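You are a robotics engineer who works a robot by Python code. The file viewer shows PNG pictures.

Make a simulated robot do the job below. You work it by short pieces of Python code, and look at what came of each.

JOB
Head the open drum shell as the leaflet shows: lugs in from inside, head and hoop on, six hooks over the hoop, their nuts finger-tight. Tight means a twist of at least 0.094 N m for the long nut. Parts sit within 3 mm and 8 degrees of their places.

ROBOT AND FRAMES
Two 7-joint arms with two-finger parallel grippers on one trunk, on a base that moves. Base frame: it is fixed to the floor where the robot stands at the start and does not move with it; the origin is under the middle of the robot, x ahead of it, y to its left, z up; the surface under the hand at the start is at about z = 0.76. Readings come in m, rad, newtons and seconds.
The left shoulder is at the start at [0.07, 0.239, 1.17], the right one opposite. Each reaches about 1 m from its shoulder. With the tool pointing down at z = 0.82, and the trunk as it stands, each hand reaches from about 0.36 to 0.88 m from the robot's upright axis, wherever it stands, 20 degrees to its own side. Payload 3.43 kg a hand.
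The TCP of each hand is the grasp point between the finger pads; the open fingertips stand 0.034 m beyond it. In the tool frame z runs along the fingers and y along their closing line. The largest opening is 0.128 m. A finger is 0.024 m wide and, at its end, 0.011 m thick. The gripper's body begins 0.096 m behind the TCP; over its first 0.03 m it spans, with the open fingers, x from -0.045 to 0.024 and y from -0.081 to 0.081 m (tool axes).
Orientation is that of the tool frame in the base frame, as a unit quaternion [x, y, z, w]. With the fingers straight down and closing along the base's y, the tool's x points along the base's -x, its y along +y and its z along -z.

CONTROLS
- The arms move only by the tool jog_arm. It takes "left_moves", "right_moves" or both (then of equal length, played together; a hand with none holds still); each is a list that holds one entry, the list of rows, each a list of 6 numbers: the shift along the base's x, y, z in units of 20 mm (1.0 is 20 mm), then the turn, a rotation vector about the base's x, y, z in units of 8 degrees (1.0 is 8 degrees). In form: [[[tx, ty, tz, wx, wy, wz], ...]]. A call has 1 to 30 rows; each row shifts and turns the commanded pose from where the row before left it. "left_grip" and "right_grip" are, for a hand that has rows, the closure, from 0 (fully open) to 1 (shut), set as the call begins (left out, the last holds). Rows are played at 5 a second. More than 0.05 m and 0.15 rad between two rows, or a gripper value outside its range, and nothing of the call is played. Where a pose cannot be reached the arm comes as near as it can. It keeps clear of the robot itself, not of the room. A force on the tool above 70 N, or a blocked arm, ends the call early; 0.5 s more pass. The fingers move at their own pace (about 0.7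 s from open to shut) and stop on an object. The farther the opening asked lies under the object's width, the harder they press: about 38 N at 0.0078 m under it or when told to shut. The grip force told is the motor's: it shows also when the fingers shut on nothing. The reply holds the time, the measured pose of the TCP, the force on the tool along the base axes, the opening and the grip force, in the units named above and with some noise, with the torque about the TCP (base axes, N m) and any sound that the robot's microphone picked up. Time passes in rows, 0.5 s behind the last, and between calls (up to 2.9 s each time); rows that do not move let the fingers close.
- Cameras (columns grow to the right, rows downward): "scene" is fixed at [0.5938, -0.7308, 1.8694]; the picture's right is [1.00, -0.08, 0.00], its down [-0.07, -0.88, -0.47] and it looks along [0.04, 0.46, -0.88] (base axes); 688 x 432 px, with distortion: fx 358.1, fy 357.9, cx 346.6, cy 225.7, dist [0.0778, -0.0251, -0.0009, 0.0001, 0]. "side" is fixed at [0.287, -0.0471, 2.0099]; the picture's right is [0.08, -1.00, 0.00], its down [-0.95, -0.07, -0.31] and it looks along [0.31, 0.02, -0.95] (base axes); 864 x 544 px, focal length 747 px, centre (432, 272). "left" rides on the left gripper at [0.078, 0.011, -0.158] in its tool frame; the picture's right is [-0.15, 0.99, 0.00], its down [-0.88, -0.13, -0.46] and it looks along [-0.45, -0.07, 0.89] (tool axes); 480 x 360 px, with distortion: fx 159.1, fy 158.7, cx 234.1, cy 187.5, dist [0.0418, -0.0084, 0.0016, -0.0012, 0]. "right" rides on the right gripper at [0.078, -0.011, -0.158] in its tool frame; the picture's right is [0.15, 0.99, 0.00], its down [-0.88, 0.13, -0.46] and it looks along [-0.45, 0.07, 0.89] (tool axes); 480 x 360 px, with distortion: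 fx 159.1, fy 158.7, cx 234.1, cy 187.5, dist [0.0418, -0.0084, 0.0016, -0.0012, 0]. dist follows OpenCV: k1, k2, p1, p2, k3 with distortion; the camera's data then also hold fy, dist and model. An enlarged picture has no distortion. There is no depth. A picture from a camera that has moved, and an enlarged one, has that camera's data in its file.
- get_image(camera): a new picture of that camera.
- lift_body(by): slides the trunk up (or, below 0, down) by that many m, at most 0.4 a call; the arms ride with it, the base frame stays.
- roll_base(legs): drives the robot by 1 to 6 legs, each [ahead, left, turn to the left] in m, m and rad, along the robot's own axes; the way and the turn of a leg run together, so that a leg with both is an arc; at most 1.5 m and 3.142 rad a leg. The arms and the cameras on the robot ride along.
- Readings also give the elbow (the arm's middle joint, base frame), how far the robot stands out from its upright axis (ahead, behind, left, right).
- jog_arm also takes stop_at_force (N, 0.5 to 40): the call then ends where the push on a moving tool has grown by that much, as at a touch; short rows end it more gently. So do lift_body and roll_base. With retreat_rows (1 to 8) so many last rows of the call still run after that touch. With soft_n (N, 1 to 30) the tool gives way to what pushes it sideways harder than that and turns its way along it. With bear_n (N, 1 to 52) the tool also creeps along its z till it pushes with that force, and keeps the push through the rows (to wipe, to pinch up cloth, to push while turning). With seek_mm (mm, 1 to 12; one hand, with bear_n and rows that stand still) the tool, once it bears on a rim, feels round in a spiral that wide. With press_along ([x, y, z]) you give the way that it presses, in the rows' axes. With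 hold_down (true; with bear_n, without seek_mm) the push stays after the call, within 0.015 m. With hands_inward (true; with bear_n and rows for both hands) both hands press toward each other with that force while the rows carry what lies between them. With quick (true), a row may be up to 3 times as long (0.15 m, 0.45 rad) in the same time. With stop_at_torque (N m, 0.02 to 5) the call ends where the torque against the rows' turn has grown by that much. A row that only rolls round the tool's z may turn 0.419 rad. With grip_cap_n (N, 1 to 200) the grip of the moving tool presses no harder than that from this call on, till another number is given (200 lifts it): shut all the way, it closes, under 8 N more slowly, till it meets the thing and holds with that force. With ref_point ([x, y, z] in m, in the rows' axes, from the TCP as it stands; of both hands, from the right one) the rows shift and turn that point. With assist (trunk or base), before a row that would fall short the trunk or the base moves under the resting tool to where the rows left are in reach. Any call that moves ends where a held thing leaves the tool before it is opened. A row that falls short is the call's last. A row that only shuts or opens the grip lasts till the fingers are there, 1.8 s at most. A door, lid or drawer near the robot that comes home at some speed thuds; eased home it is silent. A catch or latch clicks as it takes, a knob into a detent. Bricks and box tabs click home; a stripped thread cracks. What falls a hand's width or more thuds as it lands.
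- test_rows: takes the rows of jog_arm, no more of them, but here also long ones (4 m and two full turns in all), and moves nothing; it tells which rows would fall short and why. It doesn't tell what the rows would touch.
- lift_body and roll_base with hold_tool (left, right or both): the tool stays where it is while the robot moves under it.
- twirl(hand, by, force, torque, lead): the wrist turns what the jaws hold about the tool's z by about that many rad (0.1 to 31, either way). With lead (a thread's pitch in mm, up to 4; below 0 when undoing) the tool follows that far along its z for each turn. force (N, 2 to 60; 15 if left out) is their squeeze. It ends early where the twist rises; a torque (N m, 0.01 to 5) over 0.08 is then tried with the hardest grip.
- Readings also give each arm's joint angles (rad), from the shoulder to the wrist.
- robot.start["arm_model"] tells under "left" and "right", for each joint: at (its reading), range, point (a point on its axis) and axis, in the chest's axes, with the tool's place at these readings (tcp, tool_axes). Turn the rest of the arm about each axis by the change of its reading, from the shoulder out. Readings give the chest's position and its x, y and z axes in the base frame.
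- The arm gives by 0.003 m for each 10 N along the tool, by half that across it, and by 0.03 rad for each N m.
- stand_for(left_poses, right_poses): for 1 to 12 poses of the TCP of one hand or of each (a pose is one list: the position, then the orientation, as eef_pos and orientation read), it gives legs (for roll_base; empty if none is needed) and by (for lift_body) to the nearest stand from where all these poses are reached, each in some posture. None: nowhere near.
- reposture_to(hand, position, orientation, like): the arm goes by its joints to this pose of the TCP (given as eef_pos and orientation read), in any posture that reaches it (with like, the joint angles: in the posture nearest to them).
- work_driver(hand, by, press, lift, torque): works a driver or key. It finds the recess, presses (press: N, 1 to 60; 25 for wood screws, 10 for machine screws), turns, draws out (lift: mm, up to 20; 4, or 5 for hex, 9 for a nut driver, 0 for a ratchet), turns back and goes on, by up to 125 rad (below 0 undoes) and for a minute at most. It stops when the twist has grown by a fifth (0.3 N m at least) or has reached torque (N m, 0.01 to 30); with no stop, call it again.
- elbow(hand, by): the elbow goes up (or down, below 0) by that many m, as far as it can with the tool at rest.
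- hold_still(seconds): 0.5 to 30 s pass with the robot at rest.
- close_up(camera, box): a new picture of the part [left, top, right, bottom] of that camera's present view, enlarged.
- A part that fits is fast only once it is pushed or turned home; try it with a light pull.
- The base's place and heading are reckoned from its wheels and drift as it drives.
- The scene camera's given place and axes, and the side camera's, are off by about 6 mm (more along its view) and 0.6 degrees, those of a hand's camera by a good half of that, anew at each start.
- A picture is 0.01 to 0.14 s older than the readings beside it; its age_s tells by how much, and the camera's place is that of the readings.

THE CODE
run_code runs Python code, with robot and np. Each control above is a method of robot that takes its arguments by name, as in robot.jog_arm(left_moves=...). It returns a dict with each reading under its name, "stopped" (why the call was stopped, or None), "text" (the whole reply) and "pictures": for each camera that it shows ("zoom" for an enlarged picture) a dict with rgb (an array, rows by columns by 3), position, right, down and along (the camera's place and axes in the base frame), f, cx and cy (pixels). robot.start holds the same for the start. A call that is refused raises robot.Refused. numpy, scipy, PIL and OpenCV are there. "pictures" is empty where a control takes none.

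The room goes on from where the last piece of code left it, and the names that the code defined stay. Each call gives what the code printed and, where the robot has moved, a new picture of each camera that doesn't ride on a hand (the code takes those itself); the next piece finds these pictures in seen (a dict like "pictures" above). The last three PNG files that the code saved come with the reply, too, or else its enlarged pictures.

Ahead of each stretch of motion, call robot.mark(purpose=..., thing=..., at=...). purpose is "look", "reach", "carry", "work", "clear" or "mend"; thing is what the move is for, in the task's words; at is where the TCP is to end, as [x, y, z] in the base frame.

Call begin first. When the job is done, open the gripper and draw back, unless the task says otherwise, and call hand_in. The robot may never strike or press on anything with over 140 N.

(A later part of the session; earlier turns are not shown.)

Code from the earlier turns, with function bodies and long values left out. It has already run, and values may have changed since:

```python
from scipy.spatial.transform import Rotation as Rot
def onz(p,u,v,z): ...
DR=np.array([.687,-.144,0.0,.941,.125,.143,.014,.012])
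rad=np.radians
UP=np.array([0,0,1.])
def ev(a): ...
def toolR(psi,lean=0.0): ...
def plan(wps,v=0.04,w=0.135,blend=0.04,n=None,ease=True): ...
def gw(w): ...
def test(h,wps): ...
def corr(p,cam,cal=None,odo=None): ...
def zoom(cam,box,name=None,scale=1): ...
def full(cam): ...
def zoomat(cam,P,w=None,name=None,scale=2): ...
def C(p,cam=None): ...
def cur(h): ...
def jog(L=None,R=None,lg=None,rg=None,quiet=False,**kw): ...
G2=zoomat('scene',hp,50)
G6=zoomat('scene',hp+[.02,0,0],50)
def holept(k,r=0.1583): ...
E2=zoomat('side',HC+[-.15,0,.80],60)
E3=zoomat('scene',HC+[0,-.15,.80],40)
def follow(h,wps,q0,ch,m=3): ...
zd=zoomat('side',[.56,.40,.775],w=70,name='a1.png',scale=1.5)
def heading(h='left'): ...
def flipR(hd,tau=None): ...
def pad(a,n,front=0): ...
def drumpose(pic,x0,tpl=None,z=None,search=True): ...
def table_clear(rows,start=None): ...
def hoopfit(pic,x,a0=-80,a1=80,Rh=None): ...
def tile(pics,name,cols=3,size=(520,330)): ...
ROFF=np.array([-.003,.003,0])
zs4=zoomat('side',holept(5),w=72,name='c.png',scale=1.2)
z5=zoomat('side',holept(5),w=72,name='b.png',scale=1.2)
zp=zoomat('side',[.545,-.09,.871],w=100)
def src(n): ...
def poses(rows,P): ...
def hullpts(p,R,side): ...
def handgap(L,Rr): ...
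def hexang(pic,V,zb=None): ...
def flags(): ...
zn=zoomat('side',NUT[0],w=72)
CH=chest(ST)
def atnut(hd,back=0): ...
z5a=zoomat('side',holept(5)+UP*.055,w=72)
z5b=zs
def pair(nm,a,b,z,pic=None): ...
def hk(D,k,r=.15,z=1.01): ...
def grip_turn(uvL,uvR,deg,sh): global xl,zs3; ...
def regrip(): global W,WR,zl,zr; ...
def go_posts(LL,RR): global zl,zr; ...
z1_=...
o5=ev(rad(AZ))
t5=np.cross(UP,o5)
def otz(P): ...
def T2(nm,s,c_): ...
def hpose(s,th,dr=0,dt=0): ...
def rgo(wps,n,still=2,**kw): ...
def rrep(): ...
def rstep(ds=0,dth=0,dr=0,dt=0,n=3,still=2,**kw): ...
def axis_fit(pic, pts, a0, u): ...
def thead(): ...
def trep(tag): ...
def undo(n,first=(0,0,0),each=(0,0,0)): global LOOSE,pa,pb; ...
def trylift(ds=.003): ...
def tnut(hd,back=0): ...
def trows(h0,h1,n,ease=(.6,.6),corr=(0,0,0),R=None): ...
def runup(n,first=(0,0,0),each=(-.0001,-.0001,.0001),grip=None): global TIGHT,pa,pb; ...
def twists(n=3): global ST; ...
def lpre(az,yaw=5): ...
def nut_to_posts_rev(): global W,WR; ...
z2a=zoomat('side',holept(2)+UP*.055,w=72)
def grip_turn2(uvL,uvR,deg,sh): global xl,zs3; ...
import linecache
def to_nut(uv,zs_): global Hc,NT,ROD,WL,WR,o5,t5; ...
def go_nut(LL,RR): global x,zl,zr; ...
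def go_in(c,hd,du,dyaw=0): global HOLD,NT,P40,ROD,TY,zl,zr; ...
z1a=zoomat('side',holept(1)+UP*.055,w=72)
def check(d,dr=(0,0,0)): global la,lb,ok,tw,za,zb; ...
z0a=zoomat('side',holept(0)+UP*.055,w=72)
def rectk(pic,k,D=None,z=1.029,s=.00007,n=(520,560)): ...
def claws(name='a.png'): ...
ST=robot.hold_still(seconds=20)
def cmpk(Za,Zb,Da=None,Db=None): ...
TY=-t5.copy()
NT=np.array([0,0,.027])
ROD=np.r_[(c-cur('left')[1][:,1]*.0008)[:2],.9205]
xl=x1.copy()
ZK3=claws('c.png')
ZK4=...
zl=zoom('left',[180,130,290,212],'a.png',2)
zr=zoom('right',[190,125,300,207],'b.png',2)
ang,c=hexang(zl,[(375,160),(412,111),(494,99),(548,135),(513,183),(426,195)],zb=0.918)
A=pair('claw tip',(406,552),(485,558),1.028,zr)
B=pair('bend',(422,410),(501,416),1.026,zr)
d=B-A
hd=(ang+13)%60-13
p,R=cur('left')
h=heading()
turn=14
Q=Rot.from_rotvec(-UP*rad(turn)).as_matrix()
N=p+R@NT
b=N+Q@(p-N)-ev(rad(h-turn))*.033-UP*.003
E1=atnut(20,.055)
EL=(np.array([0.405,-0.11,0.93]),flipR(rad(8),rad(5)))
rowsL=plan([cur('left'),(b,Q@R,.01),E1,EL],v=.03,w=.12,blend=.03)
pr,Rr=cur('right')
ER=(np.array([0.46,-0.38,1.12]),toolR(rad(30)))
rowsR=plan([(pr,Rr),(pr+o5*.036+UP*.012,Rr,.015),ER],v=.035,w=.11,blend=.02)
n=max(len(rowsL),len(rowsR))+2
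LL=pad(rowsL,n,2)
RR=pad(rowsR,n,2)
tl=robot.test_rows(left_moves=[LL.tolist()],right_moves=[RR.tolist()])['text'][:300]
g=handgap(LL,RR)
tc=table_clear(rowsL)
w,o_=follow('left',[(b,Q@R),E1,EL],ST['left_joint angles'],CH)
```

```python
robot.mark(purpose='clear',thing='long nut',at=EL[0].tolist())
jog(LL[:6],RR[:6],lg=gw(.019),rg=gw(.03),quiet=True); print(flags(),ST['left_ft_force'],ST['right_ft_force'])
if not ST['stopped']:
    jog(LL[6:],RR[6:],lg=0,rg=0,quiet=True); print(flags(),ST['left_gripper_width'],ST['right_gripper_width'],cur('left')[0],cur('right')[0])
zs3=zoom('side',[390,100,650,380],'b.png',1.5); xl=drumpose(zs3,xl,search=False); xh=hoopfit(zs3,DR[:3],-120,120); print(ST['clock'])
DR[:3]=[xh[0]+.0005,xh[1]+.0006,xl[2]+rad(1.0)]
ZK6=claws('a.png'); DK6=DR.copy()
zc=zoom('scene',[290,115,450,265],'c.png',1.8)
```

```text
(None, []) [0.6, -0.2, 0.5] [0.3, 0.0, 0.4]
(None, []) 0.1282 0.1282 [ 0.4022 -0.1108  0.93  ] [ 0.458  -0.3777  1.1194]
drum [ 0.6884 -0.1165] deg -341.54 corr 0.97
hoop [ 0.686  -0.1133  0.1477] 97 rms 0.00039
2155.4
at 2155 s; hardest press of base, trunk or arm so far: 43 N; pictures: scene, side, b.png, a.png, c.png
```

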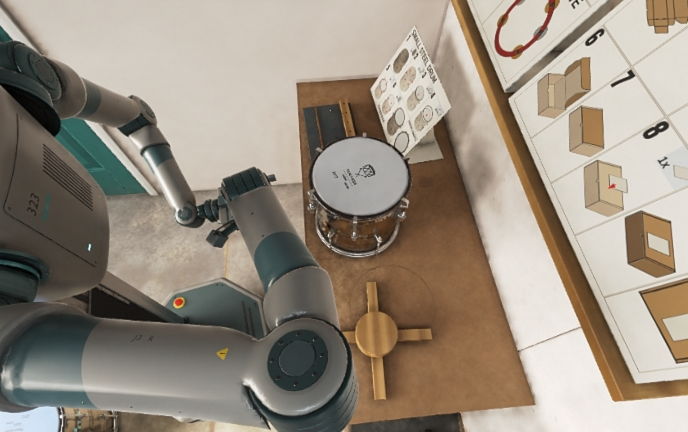

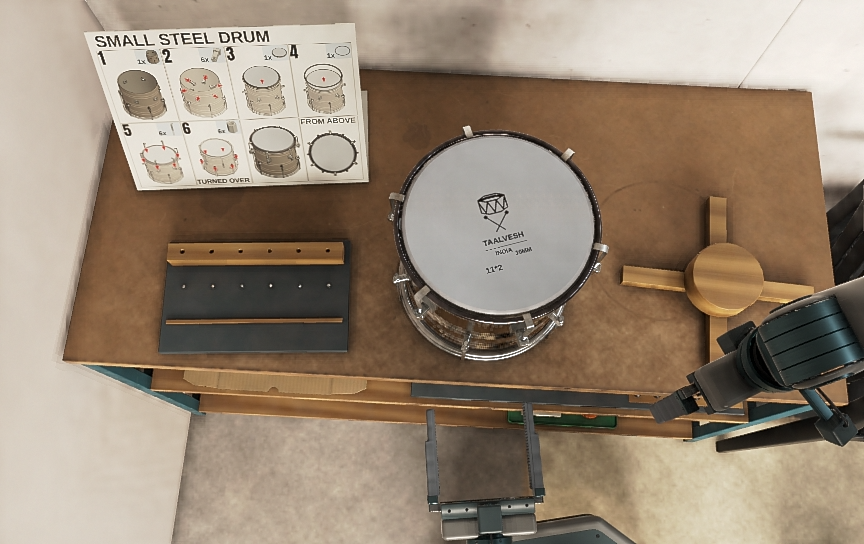

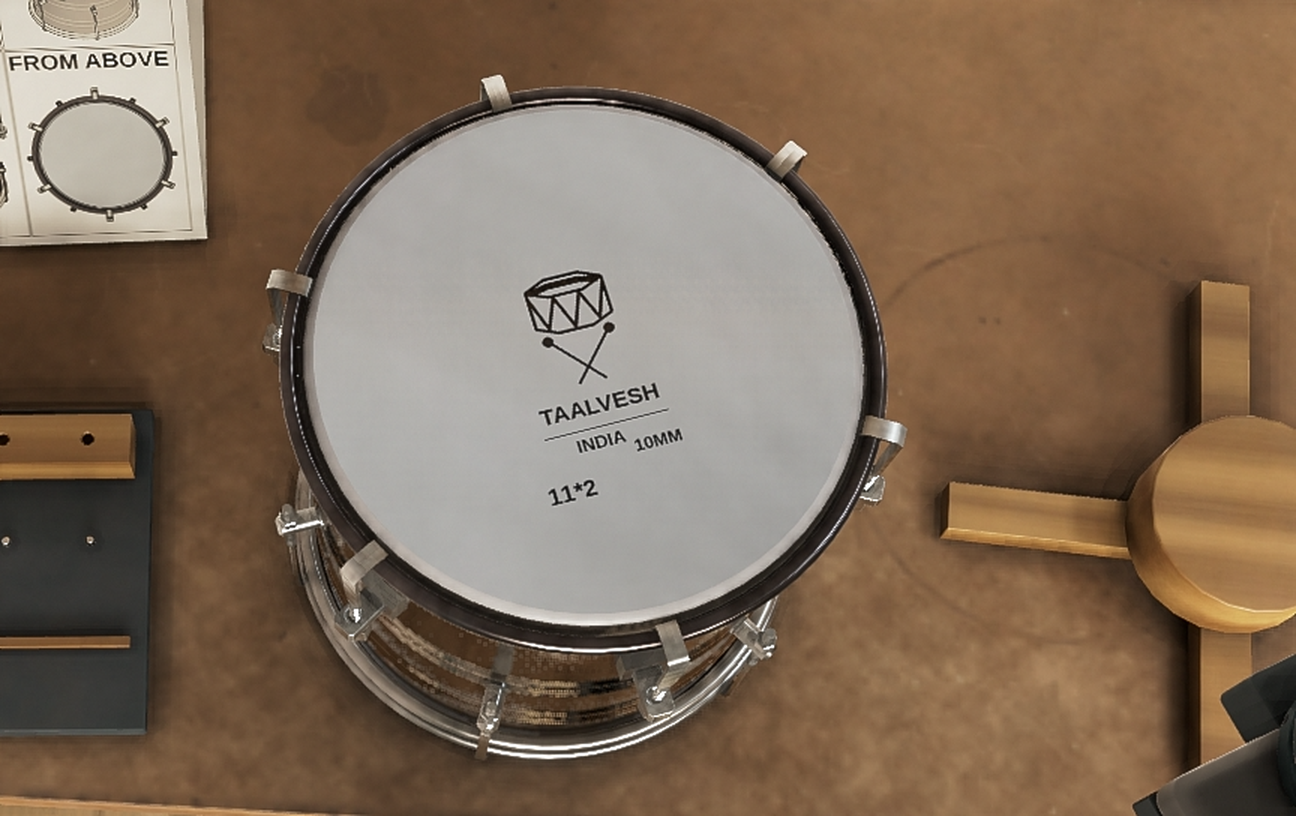

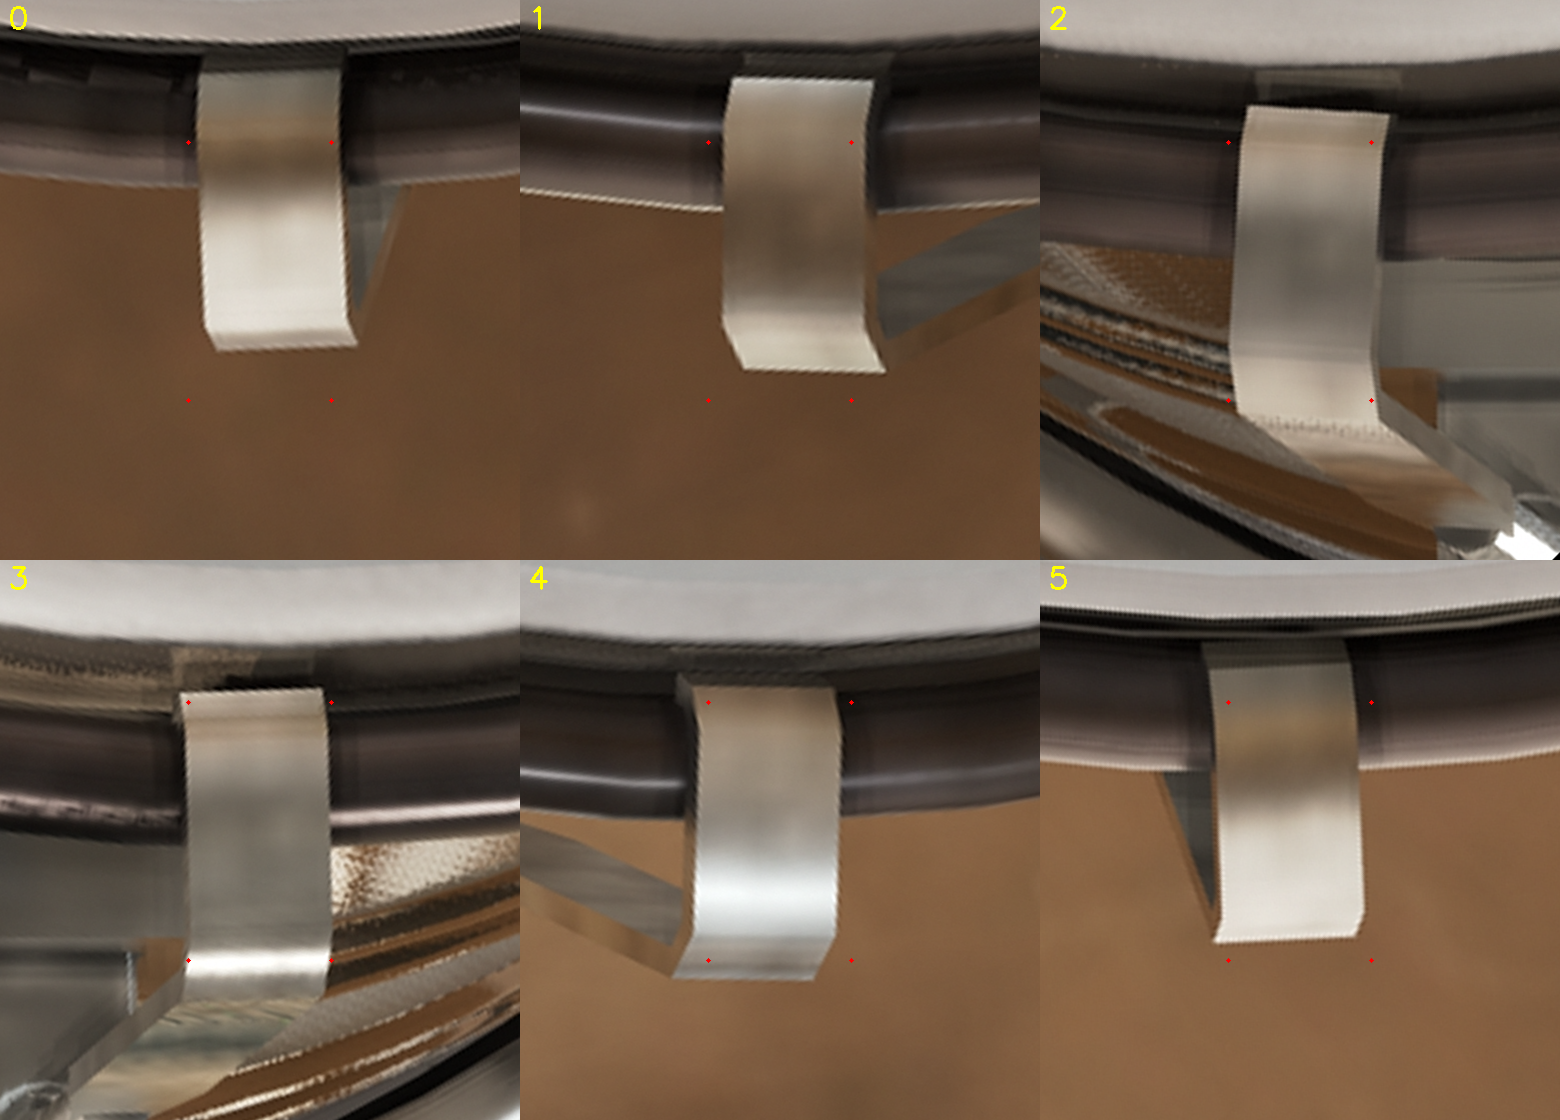

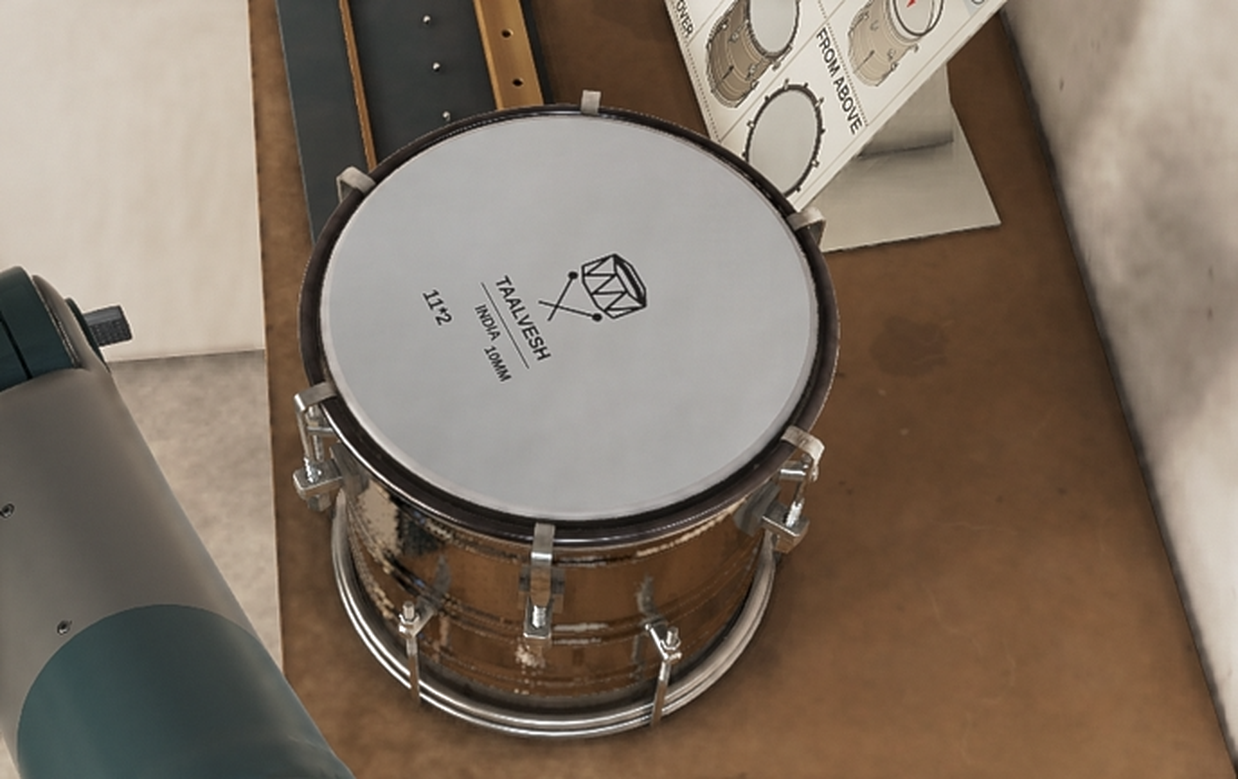

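```python
ks=sorted([k for k in linecache.cache if k.startswith('code')],key=lambda s:int(s[4:]))
hit=[k for k in ks if '1583' in ''.join(linecache.cache[k][2])]; print(hit[:12])
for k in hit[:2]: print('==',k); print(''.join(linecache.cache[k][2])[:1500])
for n,v in list(globals().items()):
    if isinstance(v,dict) and 'st' in v and 'rgb' in v: print(n,v['cam'],v['st']['clock'],np.asarray(v['rgb']).shape[:2],round(v['f']),end=' | ')
z3a=zoomat('side',holept(3)+UP*.055,w=72)
tile([z0a,z1a,z2a,z3a],'a.png',2,(864,544))
```

```text
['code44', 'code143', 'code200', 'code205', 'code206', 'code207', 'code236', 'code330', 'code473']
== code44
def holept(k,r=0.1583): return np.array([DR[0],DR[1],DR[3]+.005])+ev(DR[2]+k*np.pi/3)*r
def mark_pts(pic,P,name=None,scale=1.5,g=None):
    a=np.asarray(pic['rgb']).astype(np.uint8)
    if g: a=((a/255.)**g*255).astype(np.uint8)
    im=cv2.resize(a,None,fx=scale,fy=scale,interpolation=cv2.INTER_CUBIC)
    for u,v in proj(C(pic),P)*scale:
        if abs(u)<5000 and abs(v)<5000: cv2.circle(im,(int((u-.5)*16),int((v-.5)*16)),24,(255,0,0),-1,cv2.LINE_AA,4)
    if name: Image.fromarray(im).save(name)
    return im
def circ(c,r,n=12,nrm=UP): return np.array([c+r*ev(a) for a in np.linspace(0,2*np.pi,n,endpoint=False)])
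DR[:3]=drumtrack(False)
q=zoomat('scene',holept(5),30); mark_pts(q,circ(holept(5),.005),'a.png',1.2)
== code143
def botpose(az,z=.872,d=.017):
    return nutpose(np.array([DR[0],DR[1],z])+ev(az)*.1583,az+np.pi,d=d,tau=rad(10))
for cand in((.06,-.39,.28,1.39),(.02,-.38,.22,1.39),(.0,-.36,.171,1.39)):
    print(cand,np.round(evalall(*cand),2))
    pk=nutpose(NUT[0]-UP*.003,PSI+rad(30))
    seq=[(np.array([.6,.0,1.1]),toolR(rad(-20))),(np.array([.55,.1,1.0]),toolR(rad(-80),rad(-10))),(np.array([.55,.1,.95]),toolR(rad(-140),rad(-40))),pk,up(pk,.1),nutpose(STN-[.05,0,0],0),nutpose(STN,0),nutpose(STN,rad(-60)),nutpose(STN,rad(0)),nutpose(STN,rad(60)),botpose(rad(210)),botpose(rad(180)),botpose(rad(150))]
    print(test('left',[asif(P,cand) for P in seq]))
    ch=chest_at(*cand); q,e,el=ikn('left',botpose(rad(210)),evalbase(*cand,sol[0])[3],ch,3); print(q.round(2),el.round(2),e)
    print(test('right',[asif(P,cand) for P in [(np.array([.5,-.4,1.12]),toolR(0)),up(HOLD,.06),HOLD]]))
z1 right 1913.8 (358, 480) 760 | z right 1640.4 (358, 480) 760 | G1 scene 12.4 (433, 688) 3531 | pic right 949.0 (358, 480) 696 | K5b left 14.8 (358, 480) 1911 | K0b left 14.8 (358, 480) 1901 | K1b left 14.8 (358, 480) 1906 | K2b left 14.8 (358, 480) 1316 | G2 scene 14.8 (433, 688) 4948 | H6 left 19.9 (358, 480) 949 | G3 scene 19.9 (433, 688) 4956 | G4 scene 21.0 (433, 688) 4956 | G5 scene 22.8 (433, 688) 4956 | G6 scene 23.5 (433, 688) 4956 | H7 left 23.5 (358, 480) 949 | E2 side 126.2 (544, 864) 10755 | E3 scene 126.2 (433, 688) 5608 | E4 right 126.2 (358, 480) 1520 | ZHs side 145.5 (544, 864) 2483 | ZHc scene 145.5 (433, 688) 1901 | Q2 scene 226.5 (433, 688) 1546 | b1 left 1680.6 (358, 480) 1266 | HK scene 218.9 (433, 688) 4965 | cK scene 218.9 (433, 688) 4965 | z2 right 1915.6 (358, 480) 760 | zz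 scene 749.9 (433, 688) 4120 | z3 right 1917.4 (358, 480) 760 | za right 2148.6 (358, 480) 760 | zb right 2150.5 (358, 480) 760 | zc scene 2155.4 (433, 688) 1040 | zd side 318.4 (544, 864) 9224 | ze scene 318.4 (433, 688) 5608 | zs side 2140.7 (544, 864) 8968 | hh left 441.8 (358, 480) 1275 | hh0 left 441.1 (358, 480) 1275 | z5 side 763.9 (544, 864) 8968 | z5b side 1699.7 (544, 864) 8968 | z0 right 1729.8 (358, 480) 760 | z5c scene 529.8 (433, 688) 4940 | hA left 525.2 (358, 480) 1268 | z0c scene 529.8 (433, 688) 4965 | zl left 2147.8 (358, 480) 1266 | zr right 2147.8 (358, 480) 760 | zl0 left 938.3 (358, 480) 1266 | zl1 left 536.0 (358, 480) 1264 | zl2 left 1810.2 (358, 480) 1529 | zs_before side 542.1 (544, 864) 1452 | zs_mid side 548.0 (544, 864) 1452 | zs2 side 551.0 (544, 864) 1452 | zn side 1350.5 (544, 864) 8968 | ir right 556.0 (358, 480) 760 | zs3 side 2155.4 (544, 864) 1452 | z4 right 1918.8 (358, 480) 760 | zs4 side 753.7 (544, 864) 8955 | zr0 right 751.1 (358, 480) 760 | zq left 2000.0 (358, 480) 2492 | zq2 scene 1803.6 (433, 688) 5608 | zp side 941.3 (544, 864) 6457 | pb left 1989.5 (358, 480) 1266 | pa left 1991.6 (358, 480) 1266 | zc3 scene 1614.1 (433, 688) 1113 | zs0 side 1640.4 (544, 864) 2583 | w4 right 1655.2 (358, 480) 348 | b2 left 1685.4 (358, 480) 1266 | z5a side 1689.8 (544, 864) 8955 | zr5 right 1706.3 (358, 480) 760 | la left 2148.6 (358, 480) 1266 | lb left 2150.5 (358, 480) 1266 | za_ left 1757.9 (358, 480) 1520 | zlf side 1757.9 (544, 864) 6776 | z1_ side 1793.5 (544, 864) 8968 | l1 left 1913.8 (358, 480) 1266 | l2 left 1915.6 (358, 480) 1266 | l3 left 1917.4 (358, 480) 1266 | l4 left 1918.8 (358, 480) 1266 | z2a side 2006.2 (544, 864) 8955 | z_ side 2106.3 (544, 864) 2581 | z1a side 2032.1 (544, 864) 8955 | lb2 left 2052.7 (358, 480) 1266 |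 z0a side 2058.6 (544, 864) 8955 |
at 2155 s; hardest press of base, trunk or arm so far: 43 N; pictures: a.png
```

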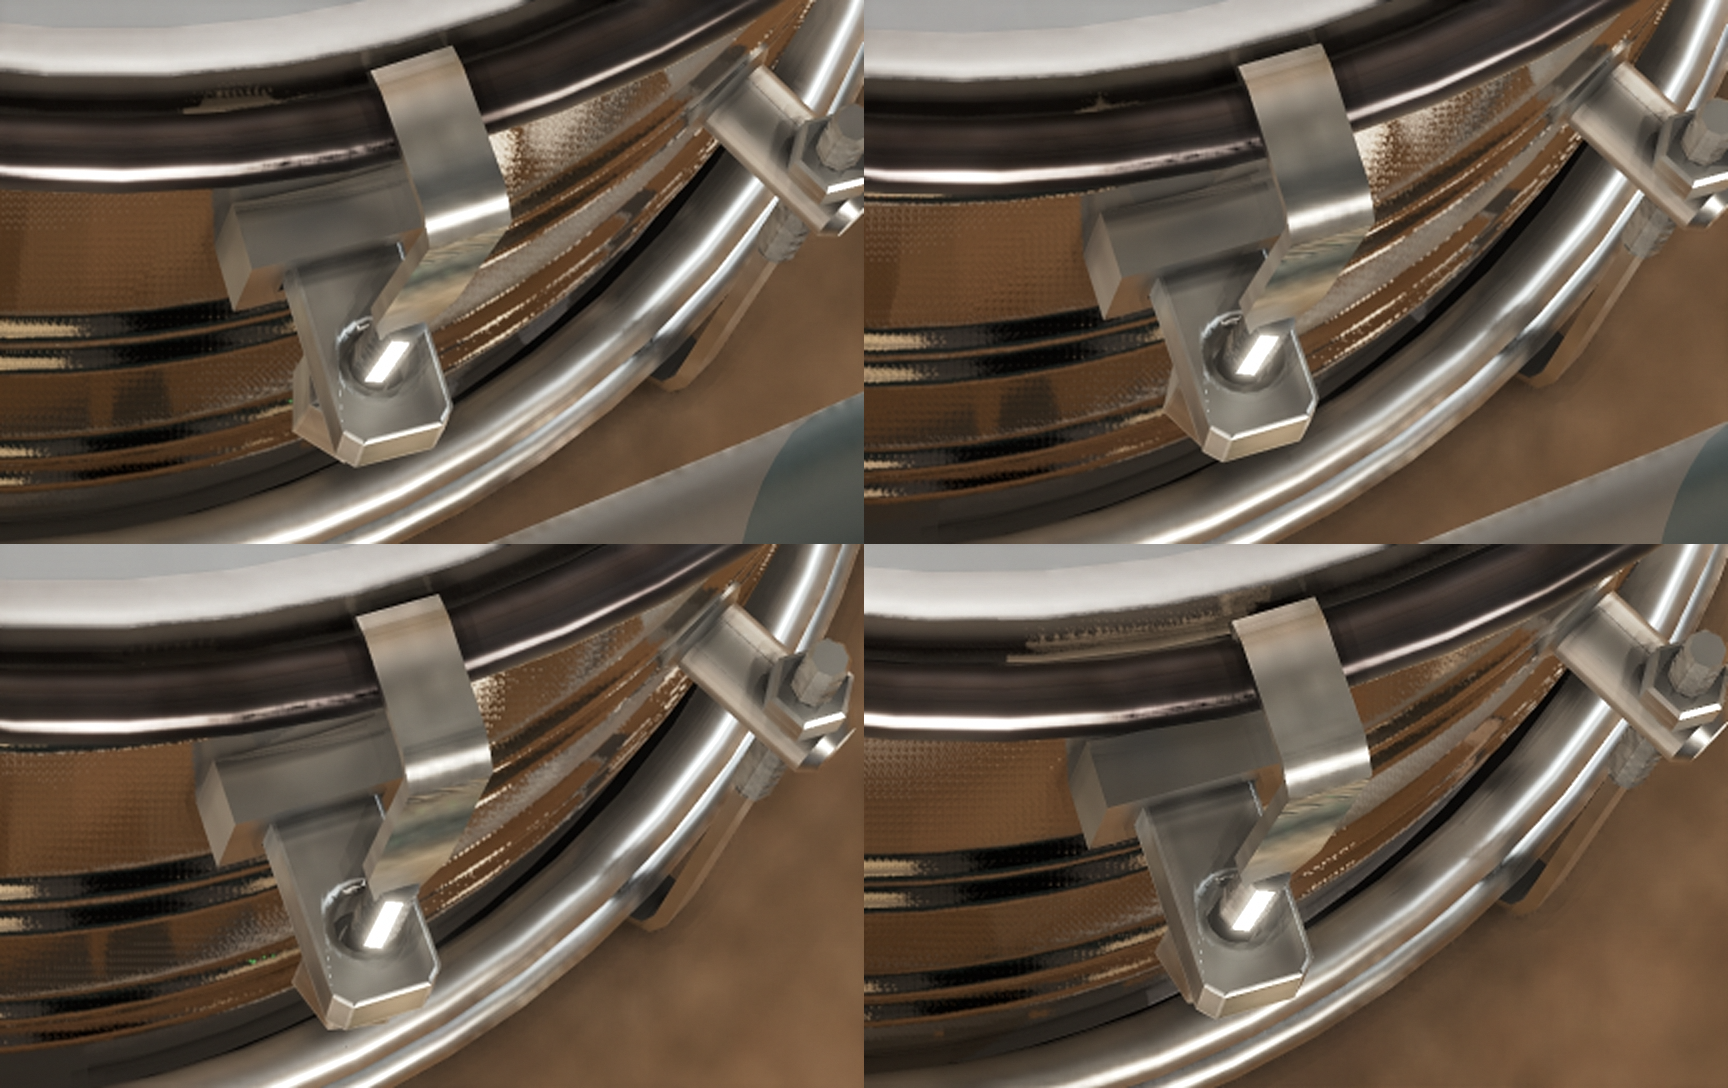

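```python
def protr(pic,bc,bb,tl,tr,az):
    P=C(pic); o=ev(rad(az)); t=np.cross(UP,o)
    best=min(((np.linalg.norm((onz(P,*bc,.9409+h)-onz(P,*bb,.9409-h))[:2]),h) for h in np.arange(.005,.015,.0002)))
    B=onz(P,*bc,.9504); T=(onz(P,*tl,.9457)+onz(P,*tr,.9457))/2; print('half h',round(best[1],4),'protrusion %.1f'%((T-B)@o*1000),'side %.1f'%((T-B)@t*1000),'block r %.1f'%((B-np.r_[DR[:2],0])@o*1000))
protr(z0a,(252,268),(234,311),(363,444),(442,425),199.1)
protr(z1a,(257,276),(240,319),(367,438),(445,418),199.7)
protr(z2a,(234,278),(218,322),(348,465),(429,443),199.7)
protr(z3a,(242,264),(226,305),(361,454),(440,435),199.5)
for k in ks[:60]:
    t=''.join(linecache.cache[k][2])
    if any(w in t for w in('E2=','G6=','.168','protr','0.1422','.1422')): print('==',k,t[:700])
tile([E2,E3,G6,G2],'a.png',2,(800,520))
```

```text
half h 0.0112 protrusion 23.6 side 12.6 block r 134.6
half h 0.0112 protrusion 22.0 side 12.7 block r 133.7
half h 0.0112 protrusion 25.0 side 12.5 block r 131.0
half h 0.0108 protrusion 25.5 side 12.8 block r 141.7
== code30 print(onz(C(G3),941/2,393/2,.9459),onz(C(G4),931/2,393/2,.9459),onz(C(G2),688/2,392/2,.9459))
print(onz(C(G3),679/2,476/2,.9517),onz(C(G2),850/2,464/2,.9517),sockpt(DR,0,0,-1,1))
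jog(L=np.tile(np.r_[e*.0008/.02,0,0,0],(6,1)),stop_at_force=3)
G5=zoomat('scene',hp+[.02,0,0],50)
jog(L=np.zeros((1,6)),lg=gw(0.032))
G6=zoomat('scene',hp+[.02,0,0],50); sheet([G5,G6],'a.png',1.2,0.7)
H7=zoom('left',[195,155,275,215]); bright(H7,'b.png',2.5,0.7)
at 2155 s; hardest press of base, trunk or arm so far: 43 N; pictures: a.png
```

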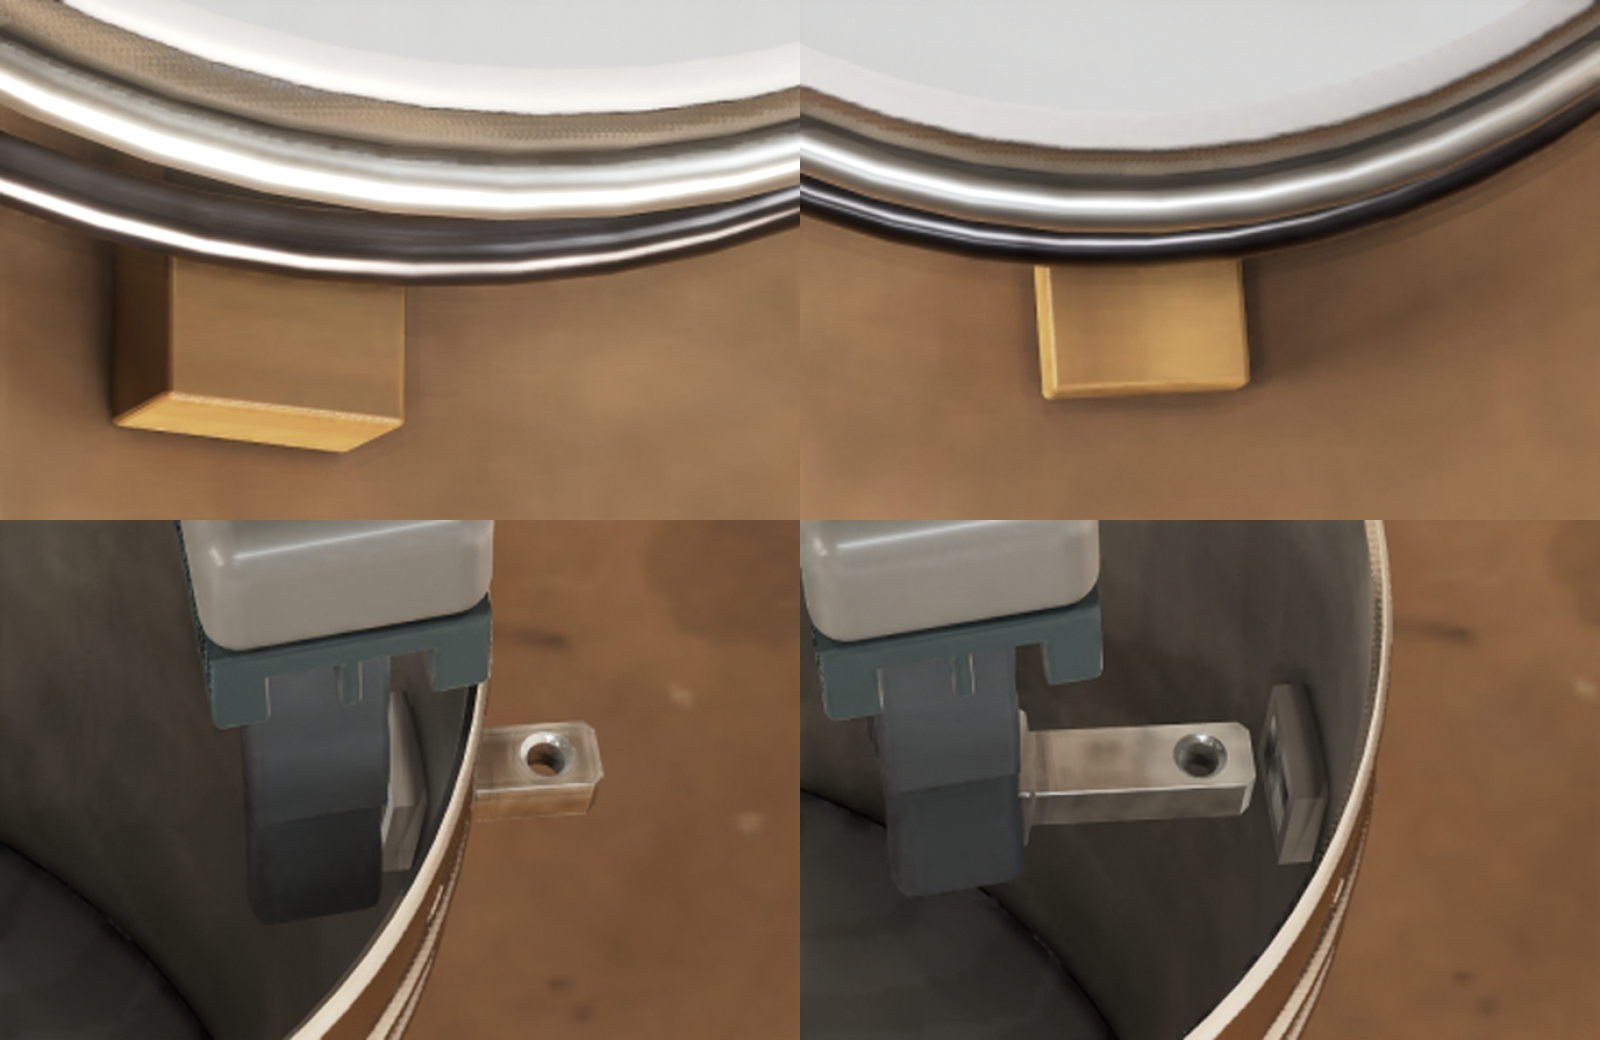

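```python
tile([ZK4[4],ZK3[5],z5a,zd,zs4,zn],'a.png',2,(864,544))
tile([z5,zp,z5b,z1_],'b.png',2,(864,544))
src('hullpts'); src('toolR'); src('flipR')
```

```text
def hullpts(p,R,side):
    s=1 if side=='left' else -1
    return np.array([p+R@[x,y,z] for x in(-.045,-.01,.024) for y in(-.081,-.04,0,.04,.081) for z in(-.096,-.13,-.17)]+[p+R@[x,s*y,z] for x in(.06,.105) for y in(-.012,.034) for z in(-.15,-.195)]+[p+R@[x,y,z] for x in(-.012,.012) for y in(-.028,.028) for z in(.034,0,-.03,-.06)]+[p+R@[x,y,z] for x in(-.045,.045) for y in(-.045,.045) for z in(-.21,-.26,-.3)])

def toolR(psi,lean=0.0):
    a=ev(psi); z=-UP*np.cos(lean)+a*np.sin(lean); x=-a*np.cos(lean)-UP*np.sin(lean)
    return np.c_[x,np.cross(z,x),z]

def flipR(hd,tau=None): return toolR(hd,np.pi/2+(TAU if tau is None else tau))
at 2155 s; hardest press of base, trunk or arm so far: 43 N; pictures: a.png, b.png
```

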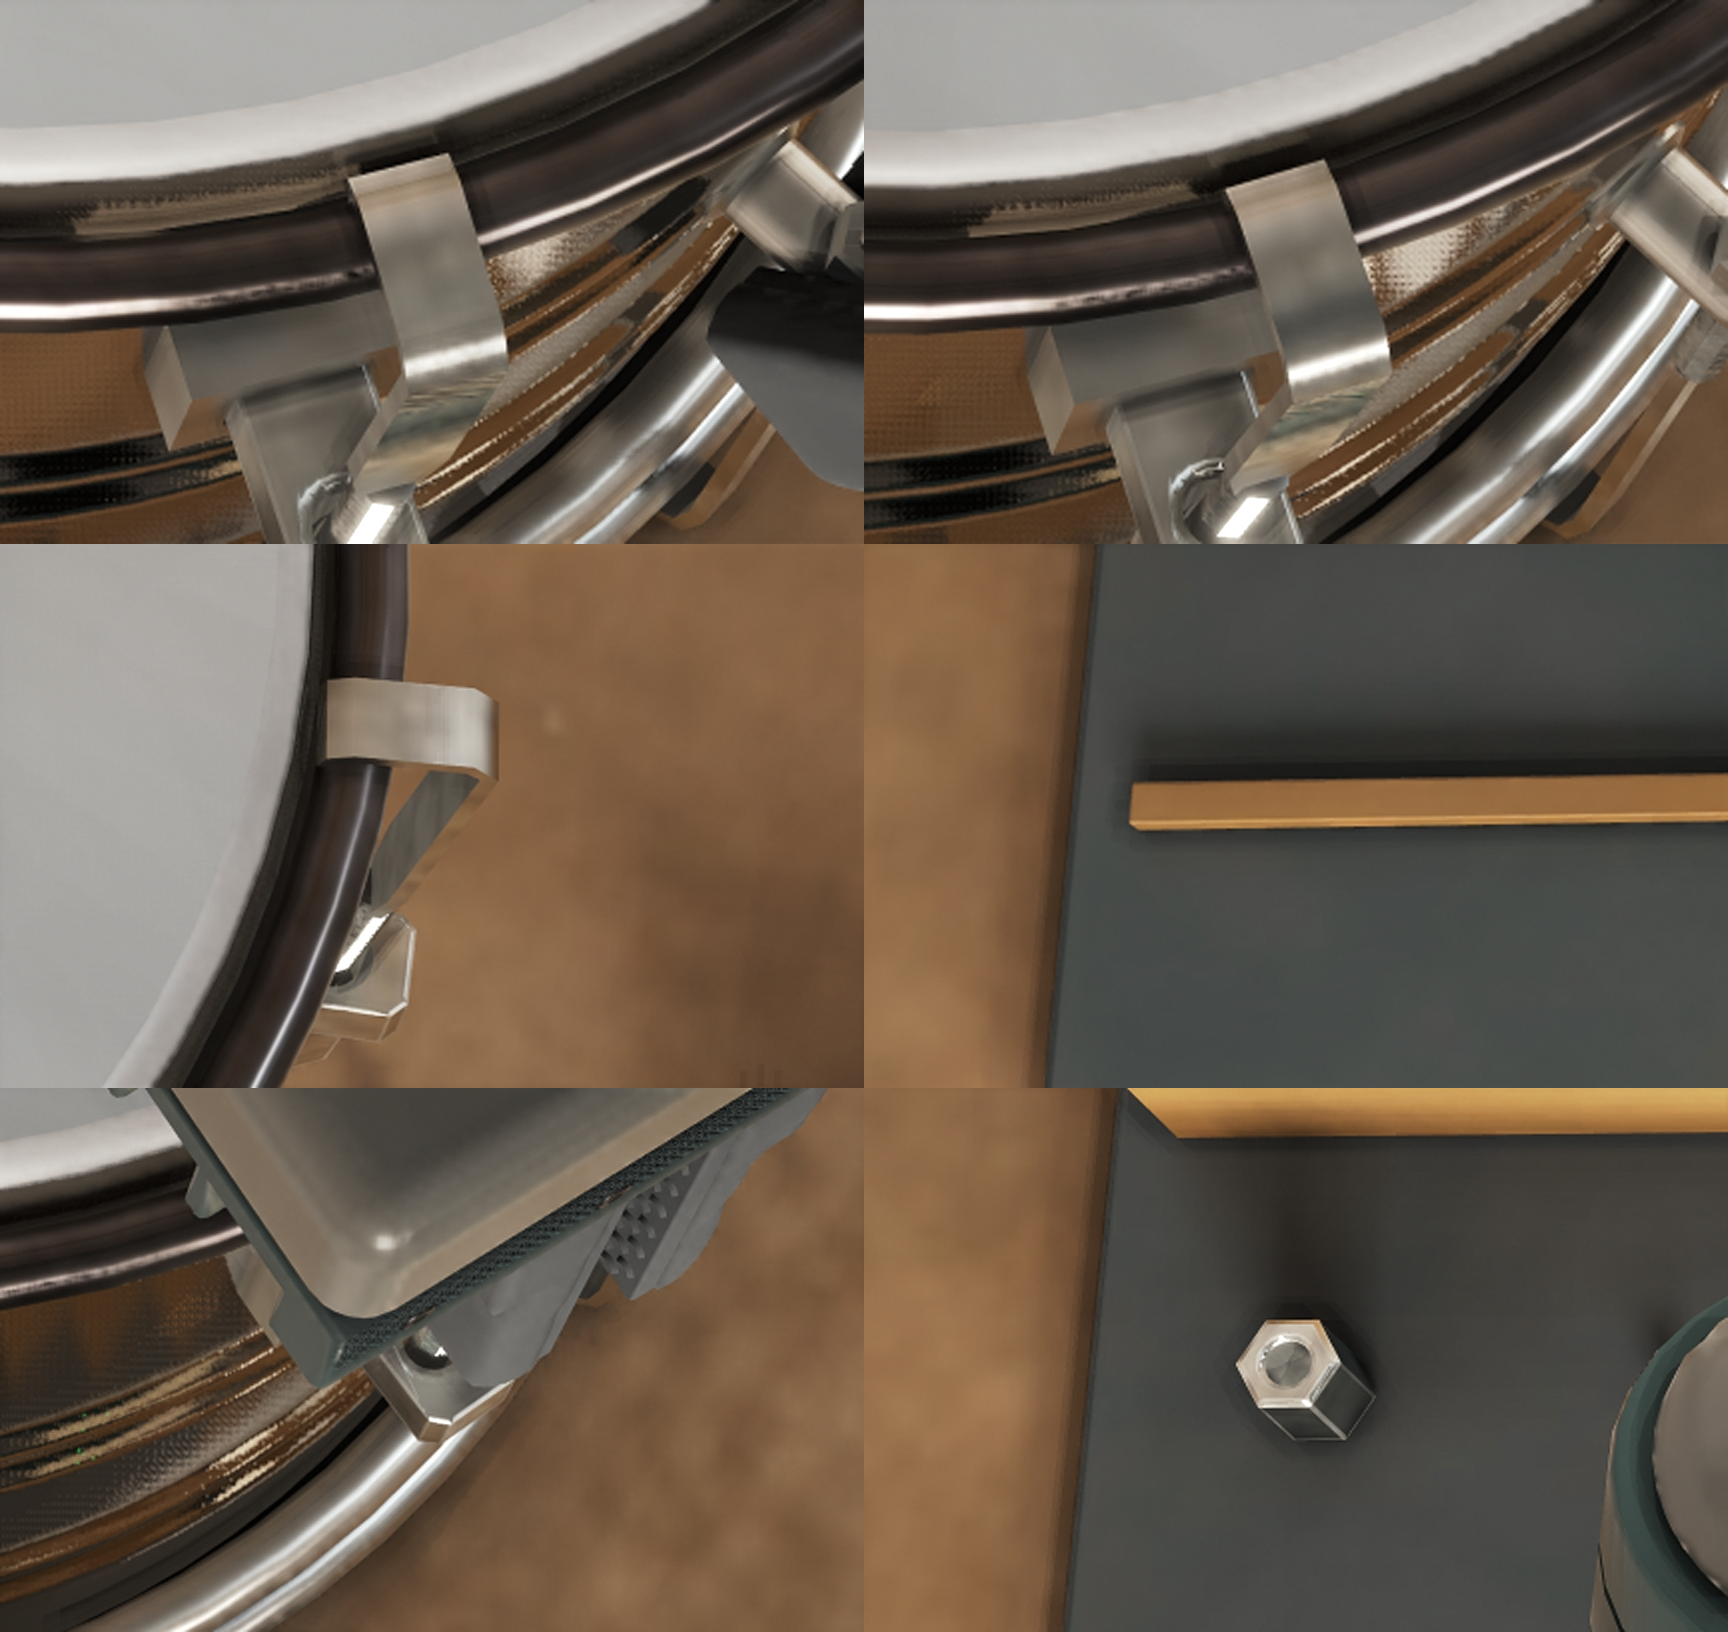

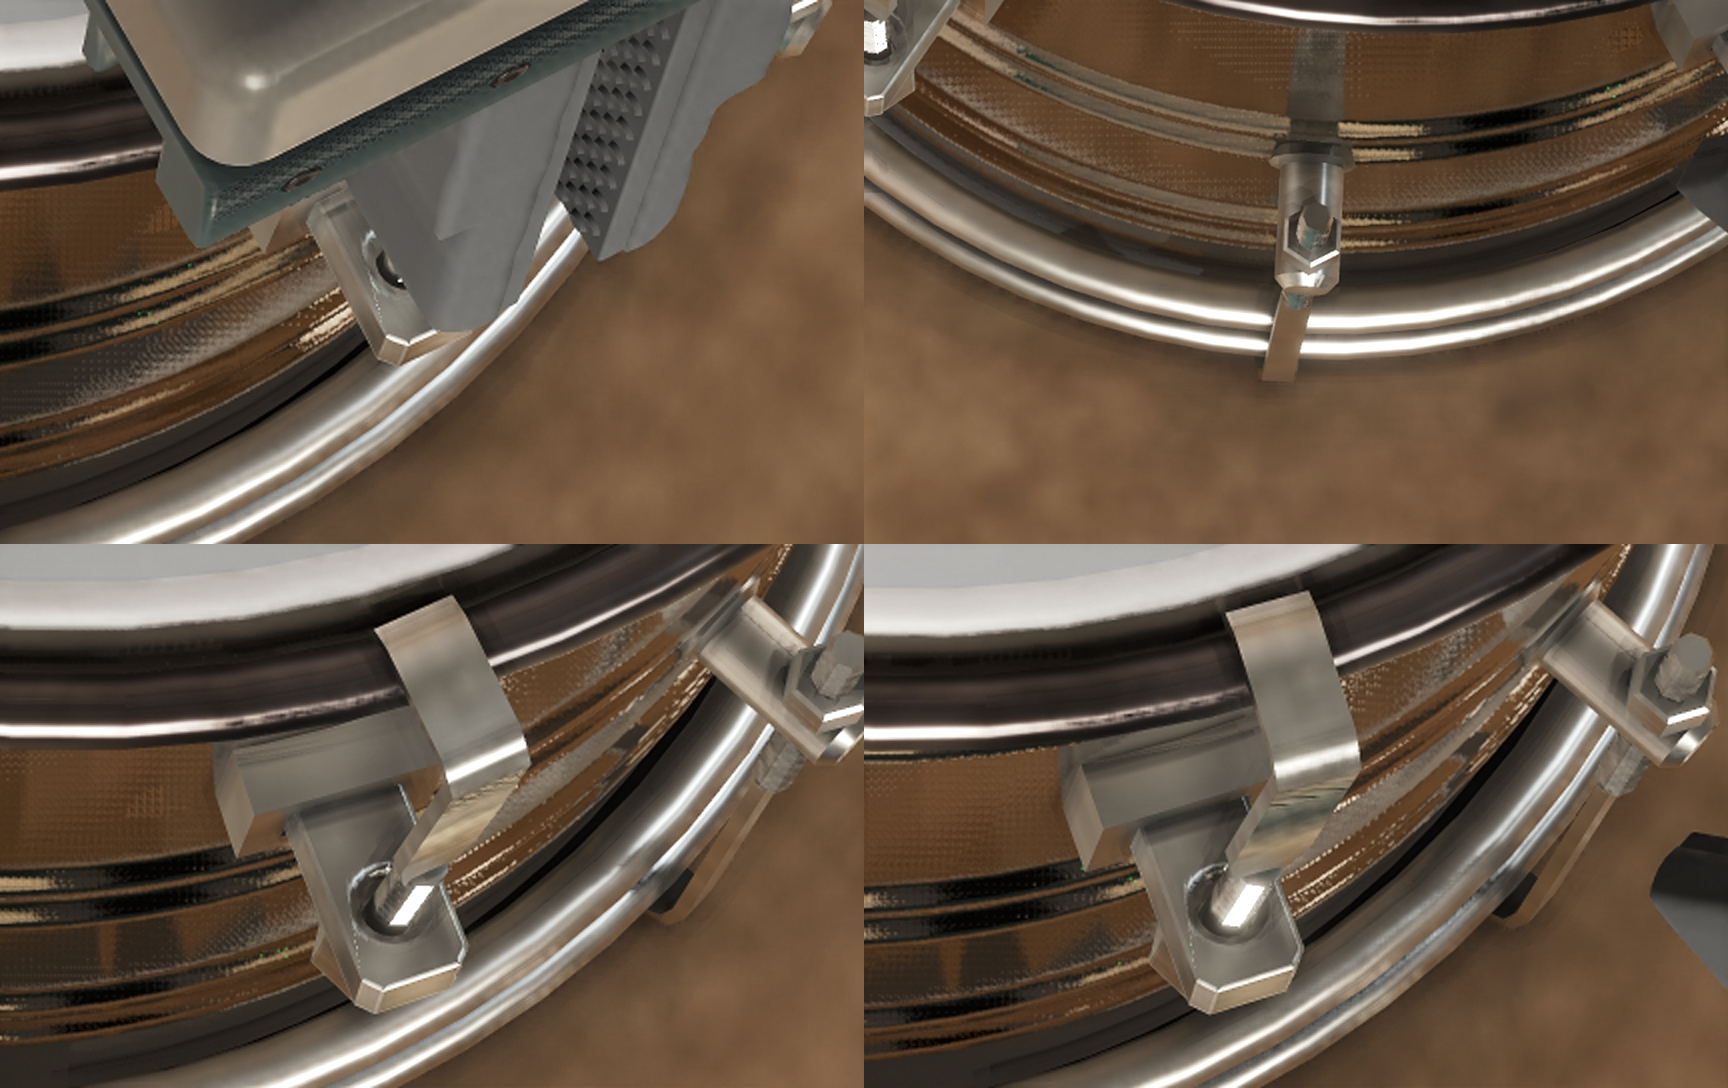

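```python
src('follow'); print(ROFF,CH if 'CH' in globals() else None)
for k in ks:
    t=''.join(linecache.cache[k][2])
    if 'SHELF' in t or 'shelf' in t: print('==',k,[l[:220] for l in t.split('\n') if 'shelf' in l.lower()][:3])
fs=full('side'); fc=full('scene')
print('leaflet',onz(corr(fs,'side'),368,182,.76).round(3),onz(corr(fs,'side'),137,190,.76).round(3))
def azk(k): return (np.degrees(DR[2])+60*k)%360
def lugpose(k,r,z,lean=5,h='right'):
    az=azk(k); R=toolR(rad(az-180),rad(lean)); return np.r_[DR[:2],z]+ev(rad(az))*r-R[:,2]*.034+(ROFF if h=='right' else 0),R
print([round(azk(k),1) for k in range(6)],DR[:2])
WL=[(np.array([.43,-.02,1.03]),toolR(rad(-20),rad(60))),(np.array([.57,.09,1.10]),toolR(rad(-65),rad(25))),lugpose(1,.178,1.0,h='left'),lugpose(1,.1625,.939,h='left')]
WR=[lugpose(4,.185,1.02),lugpose(4,.1625,.939)]
print(test('left',WL)[:500]); print(test('right',WR)[:500])
for h,W_ in(('left',WL),('right',WR)):
    w,o_=follow(h,W_,ST[h+'_joint angles'],CH)
    for q,e,el in o_: print('  ',h,q.round(2),round(e,4),el.round(3))
print([j['range'] for j in robot.start['arm_model']['left']['joints']] if 'joints' in robot.start['arm_model']['left'] else robot.start['arm_model']['left'].keys())
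```

```text
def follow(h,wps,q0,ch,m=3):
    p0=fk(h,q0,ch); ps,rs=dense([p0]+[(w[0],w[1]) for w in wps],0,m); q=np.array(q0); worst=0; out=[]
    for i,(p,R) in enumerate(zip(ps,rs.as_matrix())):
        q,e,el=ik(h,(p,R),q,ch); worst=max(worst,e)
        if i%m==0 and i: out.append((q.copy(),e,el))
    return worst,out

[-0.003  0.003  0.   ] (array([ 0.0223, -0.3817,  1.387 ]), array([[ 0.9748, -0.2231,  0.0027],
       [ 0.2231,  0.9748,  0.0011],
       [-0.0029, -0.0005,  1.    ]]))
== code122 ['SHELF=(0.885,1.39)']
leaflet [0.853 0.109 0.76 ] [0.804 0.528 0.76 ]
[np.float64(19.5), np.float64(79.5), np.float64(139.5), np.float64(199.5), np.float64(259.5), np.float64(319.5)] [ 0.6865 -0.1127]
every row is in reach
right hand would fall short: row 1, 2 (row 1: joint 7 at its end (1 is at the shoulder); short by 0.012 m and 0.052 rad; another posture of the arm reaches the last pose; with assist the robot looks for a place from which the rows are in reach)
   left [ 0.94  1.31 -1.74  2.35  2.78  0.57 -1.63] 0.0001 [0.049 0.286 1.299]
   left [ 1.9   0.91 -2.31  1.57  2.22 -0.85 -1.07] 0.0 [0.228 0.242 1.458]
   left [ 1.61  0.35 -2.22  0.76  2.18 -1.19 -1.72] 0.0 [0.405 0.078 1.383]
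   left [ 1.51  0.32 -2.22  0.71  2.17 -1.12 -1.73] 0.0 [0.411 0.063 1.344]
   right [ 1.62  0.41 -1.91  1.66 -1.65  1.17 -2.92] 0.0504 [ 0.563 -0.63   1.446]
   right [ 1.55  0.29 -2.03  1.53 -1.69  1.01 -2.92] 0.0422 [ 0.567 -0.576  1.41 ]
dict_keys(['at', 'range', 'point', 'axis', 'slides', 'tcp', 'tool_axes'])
at 2155 s; hardest press of base, trunk or arm so far: 43 N; pictures: scene, side
```

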